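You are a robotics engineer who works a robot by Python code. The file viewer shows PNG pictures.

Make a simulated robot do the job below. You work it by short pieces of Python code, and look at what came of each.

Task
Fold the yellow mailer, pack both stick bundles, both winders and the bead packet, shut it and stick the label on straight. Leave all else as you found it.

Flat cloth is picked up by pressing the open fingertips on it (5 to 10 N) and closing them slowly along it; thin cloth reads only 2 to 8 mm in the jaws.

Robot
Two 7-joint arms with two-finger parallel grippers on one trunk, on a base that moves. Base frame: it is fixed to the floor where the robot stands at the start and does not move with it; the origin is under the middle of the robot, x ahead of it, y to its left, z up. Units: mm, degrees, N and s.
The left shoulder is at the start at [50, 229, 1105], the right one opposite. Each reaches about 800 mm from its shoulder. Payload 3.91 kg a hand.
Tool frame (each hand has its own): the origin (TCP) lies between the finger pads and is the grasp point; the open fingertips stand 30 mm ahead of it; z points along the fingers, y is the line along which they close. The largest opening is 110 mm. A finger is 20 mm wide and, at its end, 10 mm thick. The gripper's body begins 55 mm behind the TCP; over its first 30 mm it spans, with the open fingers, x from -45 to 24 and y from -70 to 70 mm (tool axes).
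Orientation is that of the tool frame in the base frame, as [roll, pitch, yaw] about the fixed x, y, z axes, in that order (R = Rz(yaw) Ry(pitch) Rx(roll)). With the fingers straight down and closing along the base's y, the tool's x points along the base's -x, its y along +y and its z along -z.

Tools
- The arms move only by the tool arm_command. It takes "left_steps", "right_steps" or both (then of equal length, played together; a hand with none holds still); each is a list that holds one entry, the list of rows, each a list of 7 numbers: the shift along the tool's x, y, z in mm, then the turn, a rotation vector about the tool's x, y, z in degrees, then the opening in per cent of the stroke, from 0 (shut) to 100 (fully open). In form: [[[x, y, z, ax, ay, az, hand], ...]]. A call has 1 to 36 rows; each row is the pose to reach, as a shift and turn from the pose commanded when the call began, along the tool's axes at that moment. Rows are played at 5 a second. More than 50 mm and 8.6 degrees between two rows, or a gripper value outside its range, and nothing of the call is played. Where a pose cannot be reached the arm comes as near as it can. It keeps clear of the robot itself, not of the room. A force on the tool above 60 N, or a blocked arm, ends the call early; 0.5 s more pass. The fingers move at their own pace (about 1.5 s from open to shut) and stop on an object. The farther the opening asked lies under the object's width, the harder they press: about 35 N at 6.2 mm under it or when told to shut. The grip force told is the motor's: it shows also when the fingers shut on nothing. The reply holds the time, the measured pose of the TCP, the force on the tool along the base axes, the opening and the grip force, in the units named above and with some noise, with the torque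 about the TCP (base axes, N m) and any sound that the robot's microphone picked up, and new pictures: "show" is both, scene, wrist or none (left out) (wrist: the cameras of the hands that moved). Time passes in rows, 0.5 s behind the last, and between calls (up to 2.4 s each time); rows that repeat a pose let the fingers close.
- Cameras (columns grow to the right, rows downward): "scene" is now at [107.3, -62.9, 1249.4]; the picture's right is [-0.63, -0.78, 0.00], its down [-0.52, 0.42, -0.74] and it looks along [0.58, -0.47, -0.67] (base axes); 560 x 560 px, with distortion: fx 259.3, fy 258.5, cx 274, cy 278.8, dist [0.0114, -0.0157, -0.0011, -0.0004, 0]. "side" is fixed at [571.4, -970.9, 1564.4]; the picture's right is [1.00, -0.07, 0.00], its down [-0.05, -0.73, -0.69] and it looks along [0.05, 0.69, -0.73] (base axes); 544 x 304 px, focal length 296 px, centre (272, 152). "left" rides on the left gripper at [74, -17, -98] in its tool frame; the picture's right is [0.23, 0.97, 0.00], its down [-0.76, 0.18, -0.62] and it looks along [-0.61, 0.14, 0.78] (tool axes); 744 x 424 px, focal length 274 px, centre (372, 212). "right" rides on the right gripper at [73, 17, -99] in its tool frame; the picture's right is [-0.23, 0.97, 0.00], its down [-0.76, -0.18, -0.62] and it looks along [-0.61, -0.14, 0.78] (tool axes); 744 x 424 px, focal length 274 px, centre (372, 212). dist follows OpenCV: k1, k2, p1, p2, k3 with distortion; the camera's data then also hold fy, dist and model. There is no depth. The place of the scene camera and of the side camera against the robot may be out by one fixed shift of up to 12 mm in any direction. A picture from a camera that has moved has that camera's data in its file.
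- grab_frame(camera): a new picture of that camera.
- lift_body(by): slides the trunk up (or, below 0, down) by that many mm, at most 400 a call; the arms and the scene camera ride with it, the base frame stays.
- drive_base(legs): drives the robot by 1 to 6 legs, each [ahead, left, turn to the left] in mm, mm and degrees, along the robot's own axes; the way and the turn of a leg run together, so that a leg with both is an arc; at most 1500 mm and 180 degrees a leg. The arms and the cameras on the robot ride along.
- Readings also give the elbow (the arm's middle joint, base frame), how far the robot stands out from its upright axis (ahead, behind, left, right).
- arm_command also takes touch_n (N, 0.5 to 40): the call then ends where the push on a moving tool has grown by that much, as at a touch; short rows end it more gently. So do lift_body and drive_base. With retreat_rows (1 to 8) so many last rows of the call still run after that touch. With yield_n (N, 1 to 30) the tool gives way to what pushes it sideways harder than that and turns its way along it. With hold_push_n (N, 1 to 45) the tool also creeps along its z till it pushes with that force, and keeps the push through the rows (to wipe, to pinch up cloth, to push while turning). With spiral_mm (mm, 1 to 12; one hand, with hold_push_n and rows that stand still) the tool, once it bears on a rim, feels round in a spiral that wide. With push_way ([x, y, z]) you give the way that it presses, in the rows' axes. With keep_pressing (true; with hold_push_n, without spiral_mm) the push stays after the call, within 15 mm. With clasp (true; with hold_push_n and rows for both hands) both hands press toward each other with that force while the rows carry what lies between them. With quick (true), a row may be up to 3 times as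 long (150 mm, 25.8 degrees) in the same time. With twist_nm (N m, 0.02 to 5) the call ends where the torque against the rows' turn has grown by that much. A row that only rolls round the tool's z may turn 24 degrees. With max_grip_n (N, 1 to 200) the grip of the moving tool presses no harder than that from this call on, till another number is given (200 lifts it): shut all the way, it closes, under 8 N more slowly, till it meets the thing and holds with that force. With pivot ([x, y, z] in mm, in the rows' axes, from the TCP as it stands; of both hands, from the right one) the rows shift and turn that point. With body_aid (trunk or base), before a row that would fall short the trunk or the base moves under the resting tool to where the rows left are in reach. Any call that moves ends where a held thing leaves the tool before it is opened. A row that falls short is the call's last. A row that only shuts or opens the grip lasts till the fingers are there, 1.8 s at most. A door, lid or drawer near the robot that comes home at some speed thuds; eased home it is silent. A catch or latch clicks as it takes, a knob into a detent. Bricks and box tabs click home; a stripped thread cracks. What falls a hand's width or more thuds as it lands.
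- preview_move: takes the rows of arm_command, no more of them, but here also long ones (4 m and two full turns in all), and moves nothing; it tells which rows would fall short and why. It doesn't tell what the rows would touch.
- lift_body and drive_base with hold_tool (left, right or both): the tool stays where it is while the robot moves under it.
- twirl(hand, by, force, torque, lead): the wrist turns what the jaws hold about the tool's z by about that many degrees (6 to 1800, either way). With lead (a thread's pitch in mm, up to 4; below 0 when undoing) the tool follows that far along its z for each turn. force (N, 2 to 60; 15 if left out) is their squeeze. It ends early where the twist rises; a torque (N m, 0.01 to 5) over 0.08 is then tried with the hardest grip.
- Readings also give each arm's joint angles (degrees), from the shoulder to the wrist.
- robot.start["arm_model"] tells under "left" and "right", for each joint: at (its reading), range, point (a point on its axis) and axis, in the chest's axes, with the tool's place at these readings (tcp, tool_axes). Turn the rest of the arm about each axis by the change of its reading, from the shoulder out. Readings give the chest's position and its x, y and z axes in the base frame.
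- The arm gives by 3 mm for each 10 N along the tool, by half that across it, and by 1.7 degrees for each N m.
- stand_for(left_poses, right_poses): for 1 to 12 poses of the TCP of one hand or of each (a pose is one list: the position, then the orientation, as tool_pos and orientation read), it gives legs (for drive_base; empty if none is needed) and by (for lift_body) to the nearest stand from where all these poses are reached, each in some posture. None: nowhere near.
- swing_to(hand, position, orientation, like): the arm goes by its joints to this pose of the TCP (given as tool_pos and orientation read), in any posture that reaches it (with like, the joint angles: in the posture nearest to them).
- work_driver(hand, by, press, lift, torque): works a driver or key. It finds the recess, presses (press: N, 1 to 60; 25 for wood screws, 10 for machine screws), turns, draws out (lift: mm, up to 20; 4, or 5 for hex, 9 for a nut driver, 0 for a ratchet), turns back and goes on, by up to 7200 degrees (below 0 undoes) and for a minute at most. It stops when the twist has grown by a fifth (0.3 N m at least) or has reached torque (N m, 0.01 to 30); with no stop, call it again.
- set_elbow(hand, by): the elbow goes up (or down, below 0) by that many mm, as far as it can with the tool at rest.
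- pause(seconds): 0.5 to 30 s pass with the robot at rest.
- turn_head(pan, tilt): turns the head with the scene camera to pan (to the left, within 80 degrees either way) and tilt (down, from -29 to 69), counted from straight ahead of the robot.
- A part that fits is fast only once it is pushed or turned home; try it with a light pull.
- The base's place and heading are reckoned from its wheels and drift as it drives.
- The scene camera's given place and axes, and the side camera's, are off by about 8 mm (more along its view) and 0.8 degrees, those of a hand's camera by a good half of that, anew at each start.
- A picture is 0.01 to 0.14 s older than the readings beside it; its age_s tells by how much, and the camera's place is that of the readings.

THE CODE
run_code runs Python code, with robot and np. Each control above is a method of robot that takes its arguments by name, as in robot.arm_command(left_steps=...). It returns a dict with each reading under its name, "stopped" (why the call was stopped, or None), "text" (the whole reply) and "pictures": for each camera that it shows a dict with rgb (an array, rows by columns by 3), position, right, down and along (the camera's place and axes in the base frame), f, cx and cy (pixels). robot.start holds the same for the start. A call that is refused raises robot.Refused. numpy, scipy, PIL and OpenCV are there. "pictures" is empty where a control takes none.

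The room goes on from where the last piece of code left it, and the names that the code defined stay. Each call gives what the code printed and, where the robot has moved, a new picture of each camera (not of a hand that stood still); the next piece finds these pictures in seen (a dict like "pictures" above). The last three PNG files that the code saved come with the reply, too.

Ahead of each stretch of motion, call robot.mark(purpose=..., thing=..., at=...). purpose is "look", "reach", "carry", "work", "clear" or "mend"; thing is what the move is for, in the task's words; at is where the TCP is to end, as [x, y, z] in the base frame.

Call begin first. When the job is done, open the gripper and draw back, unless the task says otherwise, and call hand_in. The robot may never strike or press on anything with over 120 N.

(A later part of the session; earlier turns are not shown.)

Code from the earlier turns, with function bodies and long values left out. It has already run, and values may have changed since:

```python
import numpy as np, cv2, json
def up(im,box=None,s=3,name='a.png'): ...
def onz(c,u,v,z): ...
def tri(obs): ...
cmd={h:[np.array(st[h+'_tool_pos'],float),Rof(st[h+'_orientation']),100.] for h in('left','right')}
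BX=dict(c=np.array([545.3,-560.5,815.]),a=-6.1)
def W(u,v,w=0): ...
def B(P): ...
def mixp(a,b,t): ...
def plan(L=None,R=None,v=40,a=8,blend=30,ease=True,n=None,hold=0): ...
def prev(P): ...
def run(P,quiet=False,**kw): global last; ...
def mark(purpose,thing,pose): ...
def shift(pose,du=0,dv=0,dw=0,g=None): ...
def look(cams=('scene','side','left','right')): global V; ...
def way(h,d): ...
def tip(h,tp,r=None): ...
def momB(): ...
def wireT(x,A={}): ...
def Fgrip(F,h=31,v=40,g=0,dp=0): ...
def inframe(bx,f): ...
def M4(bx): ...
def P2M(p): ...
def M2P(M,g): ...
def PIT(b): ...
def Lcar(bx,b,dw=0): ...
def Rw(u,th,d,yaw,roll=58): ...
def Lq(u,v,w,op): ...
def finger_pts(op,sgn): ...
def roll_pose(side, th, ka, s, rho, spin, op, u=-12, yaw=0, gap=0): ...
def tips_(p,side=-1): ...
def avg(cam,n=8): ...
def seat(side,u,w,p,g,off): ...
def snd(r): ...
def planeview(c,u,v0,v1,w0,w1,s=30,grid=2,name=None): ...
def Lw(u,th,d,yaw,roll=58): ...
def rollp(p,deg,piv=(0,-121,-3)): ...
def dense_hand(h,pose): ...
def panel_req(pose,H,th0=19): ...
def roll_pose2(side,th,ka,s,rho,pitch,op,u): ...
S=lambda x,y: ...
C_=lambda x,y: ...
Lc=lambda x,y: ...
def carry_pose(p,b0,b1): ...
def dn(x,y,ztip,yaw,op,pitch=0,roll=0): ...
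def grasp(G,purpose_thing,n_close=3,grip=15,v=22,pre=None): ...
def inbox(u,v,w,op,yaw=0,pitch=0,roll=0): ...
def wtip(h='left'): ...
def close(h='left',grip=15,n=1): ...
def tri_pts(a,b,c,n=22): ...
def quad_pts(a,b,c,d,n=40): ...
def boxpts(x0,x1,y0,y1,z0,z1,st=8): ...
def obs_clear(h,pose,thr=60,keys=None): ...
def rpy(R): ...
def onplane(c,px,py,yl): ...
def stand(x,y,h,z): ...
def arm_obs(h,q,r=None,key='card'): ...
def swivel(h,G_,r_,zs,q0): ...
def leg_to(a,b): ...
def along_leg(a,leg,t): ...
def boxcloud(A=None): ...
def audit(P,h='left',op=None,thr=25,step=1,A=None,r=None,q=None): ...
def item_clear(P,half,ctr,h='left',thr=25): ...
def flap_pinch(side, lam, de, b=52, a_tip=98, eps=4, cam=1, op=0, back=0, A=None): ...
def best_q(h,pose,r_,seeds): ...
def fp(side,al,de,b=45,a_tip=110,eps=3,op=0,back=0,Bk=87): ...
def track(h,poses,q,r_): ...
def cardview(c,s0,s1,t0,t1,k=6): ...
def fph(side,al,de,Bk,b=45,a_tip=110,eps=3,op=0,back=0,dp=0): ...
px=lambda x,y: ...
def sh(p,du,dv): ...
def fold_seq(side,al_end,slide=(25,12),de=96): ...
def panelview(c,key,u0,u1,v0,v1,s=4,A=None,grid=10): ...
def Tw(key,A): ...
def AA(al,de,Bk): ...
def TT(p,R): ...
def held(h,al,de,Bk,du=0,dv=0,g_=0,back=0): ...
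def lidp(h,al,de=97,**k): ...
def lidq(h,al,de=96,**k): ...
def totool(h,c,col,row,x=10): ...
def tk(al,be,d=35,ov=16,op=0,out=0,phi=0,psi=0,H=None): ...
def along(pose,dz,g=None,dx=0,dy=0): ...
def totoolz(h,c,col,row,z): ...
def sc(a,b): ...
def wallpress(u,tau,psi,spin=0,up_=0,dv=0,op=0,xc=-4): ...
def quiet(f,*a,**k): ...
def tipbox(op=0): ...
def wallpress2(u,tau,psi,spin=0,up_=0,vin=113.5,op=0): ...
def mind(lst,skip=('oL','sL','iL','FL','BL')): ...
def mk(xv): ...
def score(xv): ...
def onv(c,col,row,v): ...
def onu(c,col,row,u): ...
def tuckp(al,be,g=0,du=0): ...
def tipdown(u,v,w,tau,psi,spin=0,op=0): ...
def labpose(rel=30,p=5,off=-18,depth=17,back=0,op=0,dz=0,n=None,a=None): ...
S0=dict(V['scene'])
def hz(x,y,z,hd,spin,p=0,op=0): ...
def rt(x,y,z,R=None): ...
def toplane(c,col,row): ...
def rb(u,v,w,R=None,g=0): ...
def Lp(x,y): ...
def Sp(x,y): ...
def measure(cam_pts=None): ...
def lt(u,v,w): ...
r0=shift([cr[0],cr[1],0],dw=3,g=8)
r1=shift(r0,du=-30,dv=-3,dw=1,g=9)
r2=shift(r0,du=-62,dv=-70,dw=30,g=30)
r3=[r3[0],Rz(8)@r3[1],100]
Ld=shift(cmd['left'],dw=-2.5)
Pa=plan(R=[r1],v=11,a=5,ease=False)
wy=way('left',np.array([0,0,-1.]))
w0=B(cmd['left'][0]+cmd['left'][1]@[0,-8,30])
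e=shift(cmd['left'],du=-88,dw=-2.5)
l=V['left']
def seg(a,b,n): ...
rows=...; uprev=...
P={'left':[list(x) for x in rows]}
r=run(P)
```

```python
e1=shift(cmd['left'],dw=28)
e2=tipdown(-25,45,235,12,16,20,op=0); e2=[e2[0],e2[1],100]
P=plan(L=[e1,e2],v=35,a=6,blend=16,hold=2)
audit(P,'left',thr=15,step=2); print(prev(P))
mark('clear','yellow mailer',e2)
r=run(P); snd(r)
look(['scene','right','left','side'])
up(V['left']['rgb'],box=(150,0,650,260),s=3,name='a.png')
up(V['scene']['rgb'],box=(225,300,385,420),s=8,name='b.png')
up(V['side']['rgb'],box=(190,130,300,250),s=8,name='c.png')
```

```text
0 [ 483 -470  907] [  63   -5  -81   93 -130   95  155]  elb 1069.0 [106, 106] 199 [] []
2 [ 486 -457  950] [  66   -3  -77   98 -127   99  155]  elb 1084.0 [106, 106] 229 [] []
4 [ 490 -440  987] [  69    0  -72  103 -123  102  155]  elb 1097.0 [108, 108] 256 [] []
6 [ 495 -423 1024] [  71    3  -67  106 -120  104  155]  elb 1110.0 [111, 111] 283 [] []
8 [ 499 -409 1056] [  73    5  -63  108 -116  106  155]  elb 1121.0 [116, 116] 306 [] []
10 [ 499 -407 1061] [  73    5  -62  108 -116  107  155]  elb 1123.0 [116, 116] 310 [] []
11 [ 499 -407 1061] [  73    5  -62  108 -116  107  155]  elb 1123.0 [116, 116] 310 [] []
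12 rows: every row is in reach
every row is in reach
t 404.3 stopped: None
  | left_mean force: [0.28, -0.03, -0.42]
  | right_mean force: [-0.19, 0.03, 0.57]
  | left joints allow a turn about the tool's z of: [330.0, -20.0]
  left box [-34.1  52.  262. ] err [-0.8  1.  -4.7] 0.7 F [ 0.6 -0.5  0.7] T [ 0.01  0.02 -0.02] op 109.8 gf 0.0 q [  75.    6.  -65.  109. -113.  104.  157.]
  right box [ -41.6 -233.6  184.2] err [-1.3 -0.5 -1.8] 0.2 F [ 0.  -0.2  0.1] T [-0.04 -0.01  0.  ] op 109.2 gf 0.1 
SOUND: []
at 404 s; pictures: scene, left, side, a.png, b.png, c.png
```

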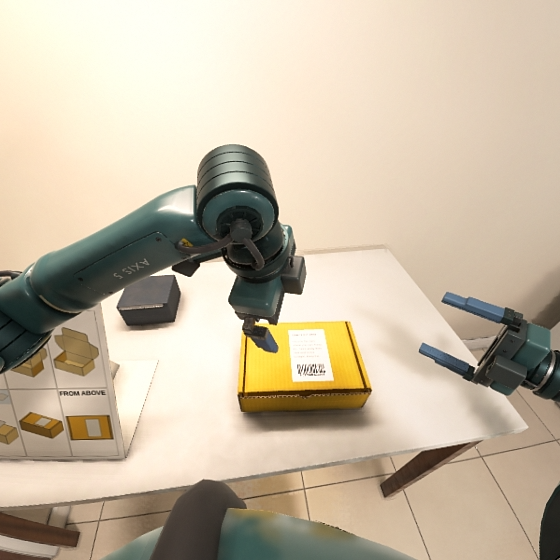

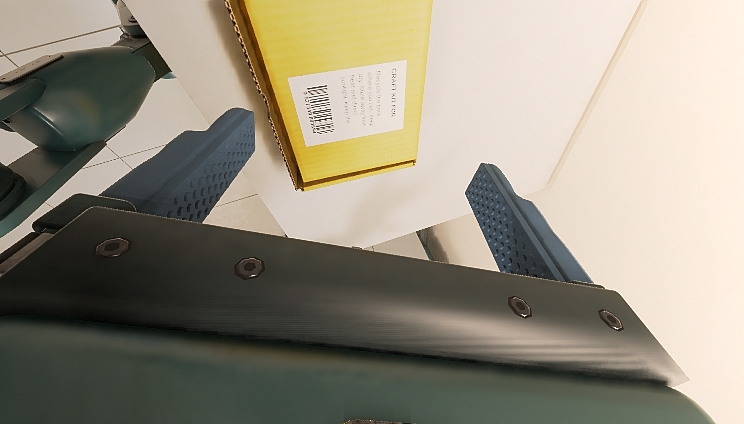

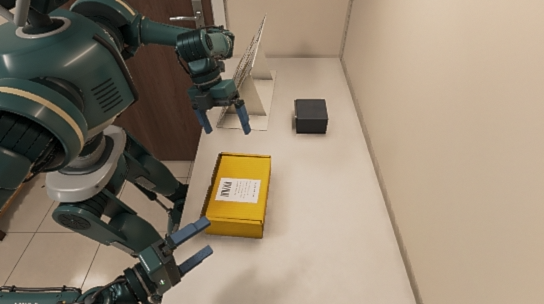

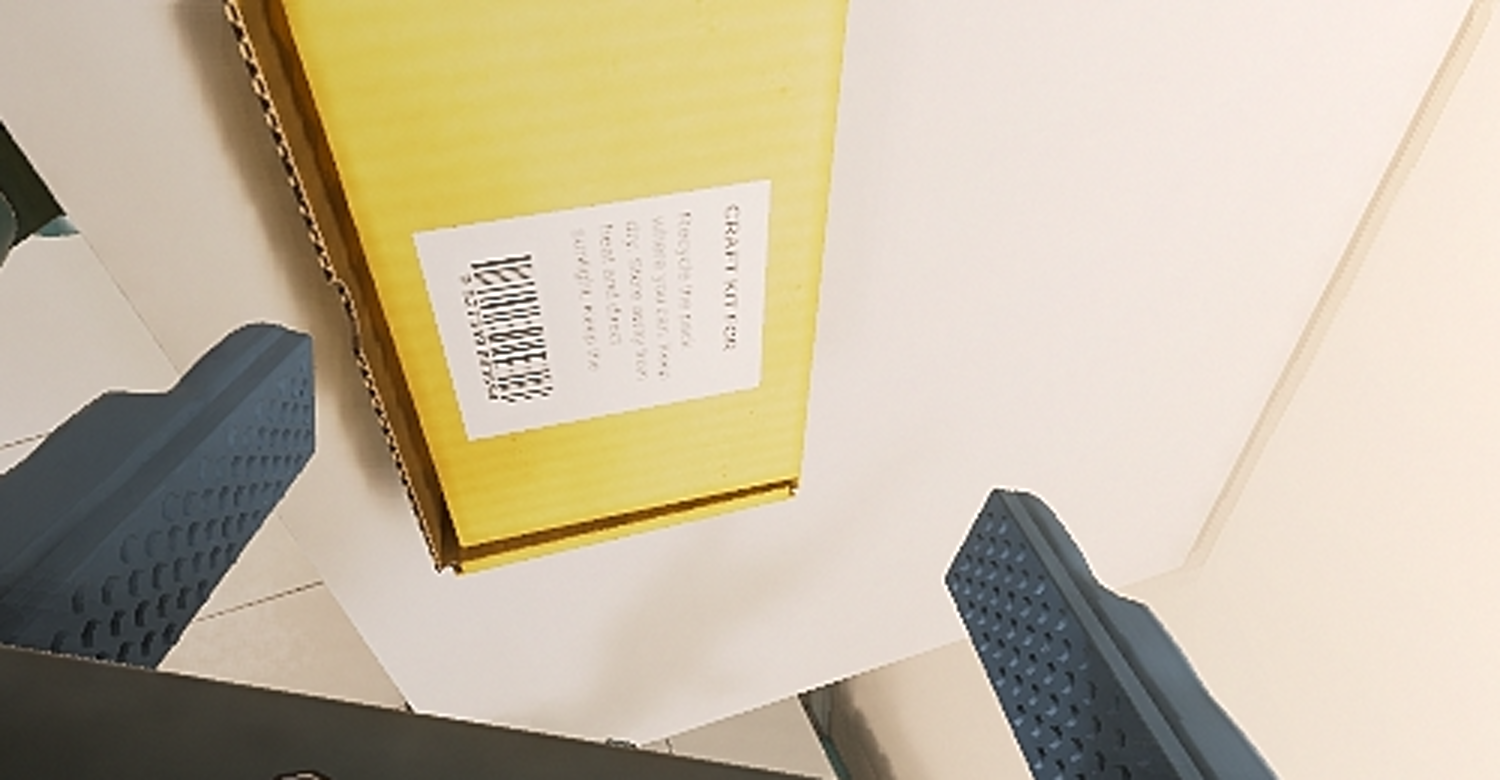

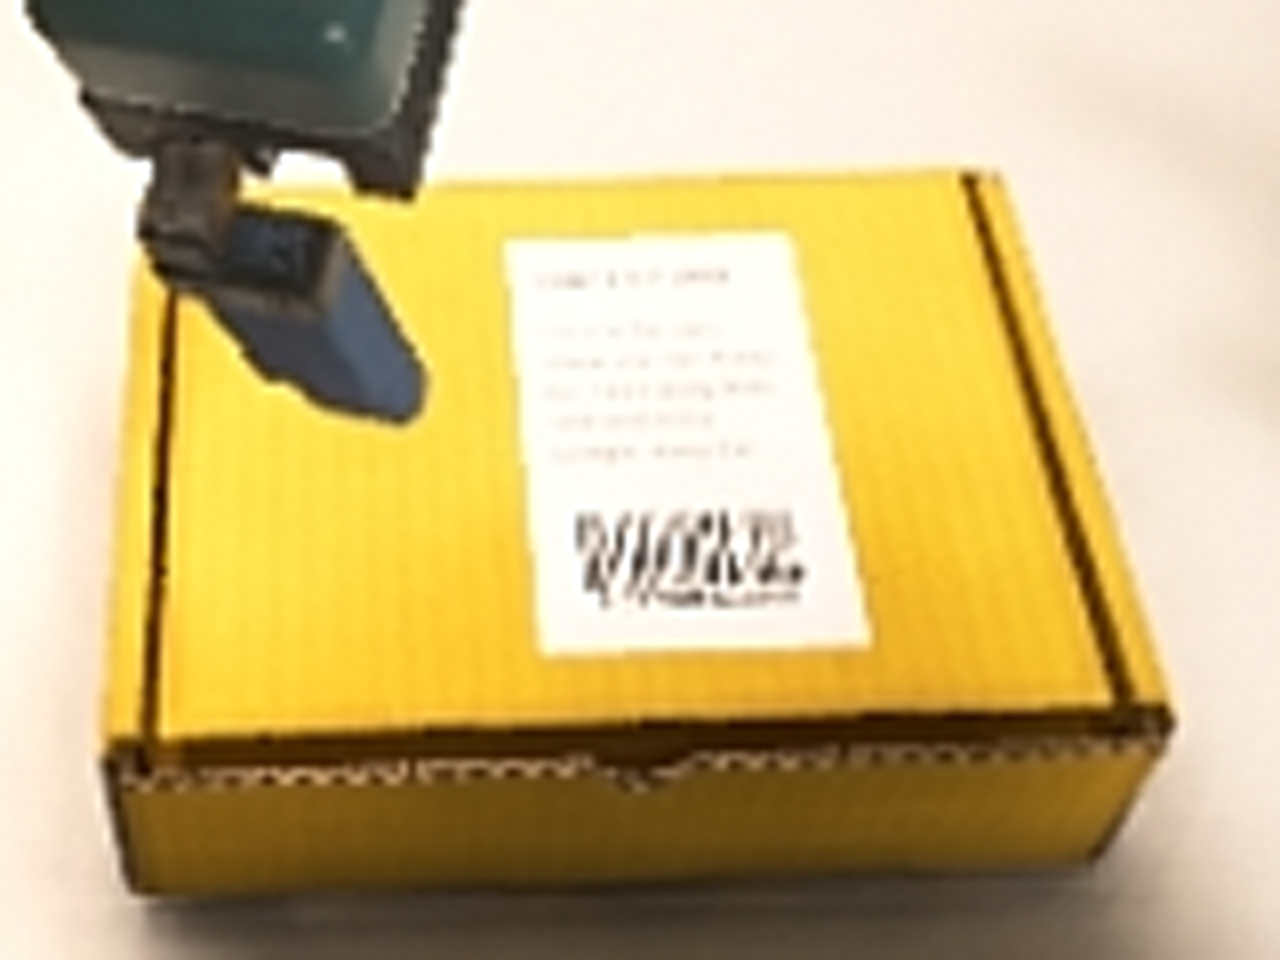

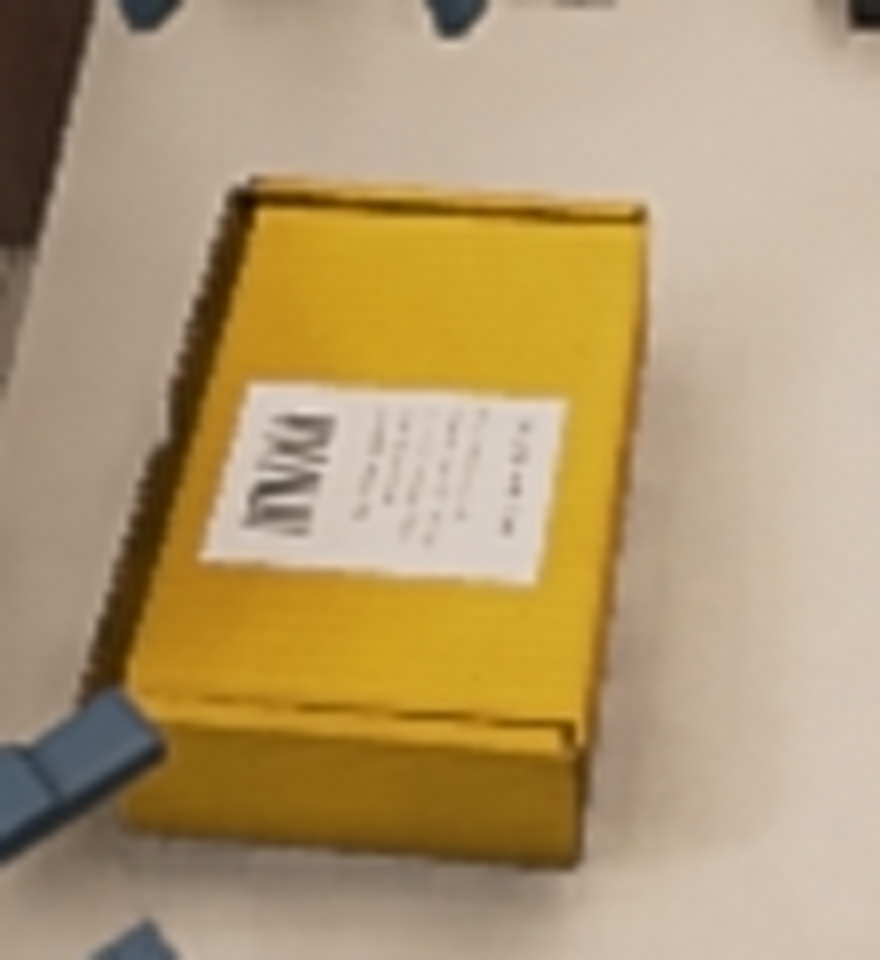

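```python
look(['scene','right','left','side'])
l,s,rr=V['left'],V['scene'],V['right']
def L3(x,y): return (150+x/3,y/3)
def S8(x,y): return (225+x/8,300+y/8)
def ang(a,b): return np.degrees(np.arctan2(b[0]-a[0],a[1]-b[1]))
lab=[B(onz(s,*S8(*p_),822.7+w_)) for p_,w_ in [((503,241),76),((791,231),76),((873,646),73.5),((541,659),73.5)]]
lid=[B(onz(s,*S8(*p_),822.7+w_)) for p_,w_ in [((962,170),76.5),((1117,705),73),((158,739),73)]]
print('scene label',np.round(lab,1).tolist(),'lid',np.round(lid,1).tolist())
print('angles label far/near',ang(lab[0],lab[1]),ang(lab[3],lab[2]),'lid front',ang(lid[2],lid[1]))
c=np.mean(lab,0); print('label centre',c,'lid centre v',(lid[1][1]+lid[2][1])/2,'u',(lid[0][0]+lid[1][0])/2)
labL=[B(onz(l,*L3(*p_),822.7+w_)) for p_,w_ in [((771,180),76),((759,385),76),((468,441),73.5),((413,234),73.5)]]
re=[B(onz(l,*L3(*p_),822.7+76.5)) for p_ in [(848,0),(799,477)]]; fe=[B(onz(l,*L3(*p_),822.7+73)) for p_ in [(281,0),(460,546)]]
print('L label',np.round(labL,1).tolist(),ang(labL[0],labL[1]),ang(labL[3],labL[2]),'lid rear',ang(*re),'front',ang(*fe),np.round(re,1).tolist(),np.round(fe,1).tolist())
print('lid FR corner',B(tri([(l,*L3(460,546)),(s,*S8(1117,705))])[0]),'lid RR',B(tri([(l,*L3(798,477)),(s,*S8(962,170))])[0]))
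print('front wall top R',B(tri([(l,*L3(438,570)),(s,*S8(1163,742))])[0]),'bottom R',B(onz(s,*S8(1095,862),820.5)),'bottom L',B(onz(s,*S8(135,895),820.5)),'top L',B(onz(s,*S8(122,790),822.7+76)),'top R',B(onz(s,*S8(1163,742),822.7+76)))
up(rr['rgb'],box=(400,0,660,260),s=4,name='a.png')
im=np.hstack([S0['rgb'][260:470,0:200],s['rgb'][260:470,0:200]]); up(im,s=3,name='b.png')
```

```text
scene label [[55.6, 21.9, 76.0], [55.6, -56.2, 76.0], [-60.5, -53.8, 73.5], [-60.4, 22.5, 73.5]] lid [[74.1, -107.4, 76.5], [-76.3, -105.7, 73.0], [-75.0, 109.2, 73.0]]
angles label far/near 0.0512099006775425 -0.06042963277453589 lid front -0.3438719233037351
label centre [ -2.42 -16.4   74.75] lid centre v 1.7112031601483295 u -1.0785482069541885
L label [[59.0, 18.9, 76.0], [57.6, -57.4, 76.0], [-58.1, -55.8, 73.5], [-56.6, 21.1, 73.5]] -1.0453202350351907 -1.1548063170626537 lid rear -0.5730772267480786 front -0.5373270333187463 [[80.1, 64.2, 76.5], [78.4, -109.4, 76.5]] [[-71.9, 80.9, 73.0], [-73.6, -106.3, 73.0]]
lid FR corner [ -74.37 -107.43   70.57] lid RR [  76.97 -108.86   75.25]
front wall top R [ -85.72 -112.84   76.19] bottom R [ -80.75 -116.5    -2.2 ] bottom L [-78.6  120.26  -2.2 ] top L [-87.22 116.17  76.  ] top R [ -86.32 -112.21   76.  ]
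at 404 s; pictures: a.png, b.png
```

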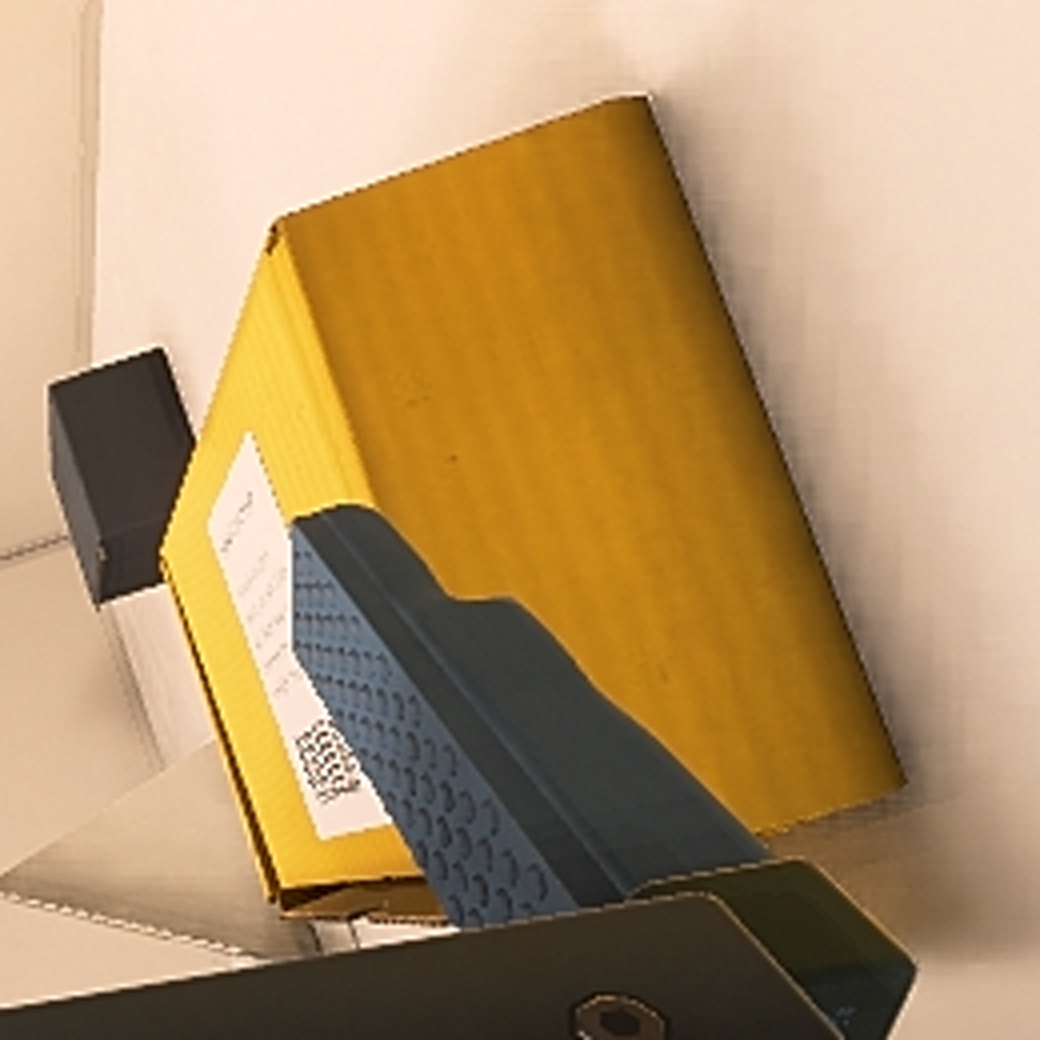

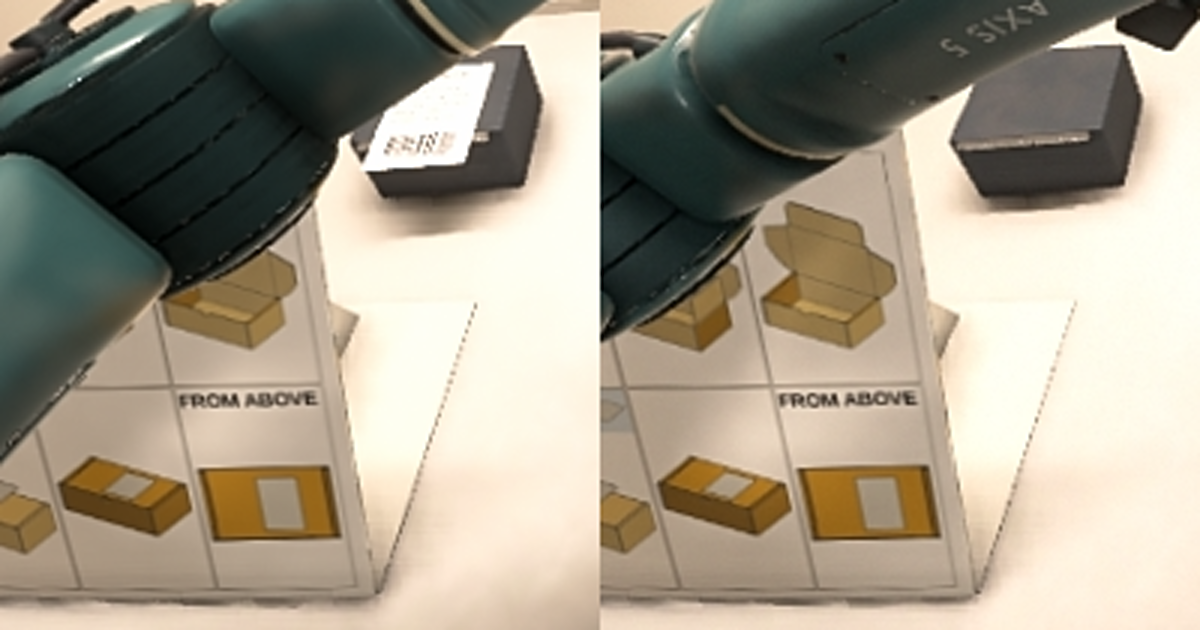

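Request:
hand_in()

```text
Handed in.
```

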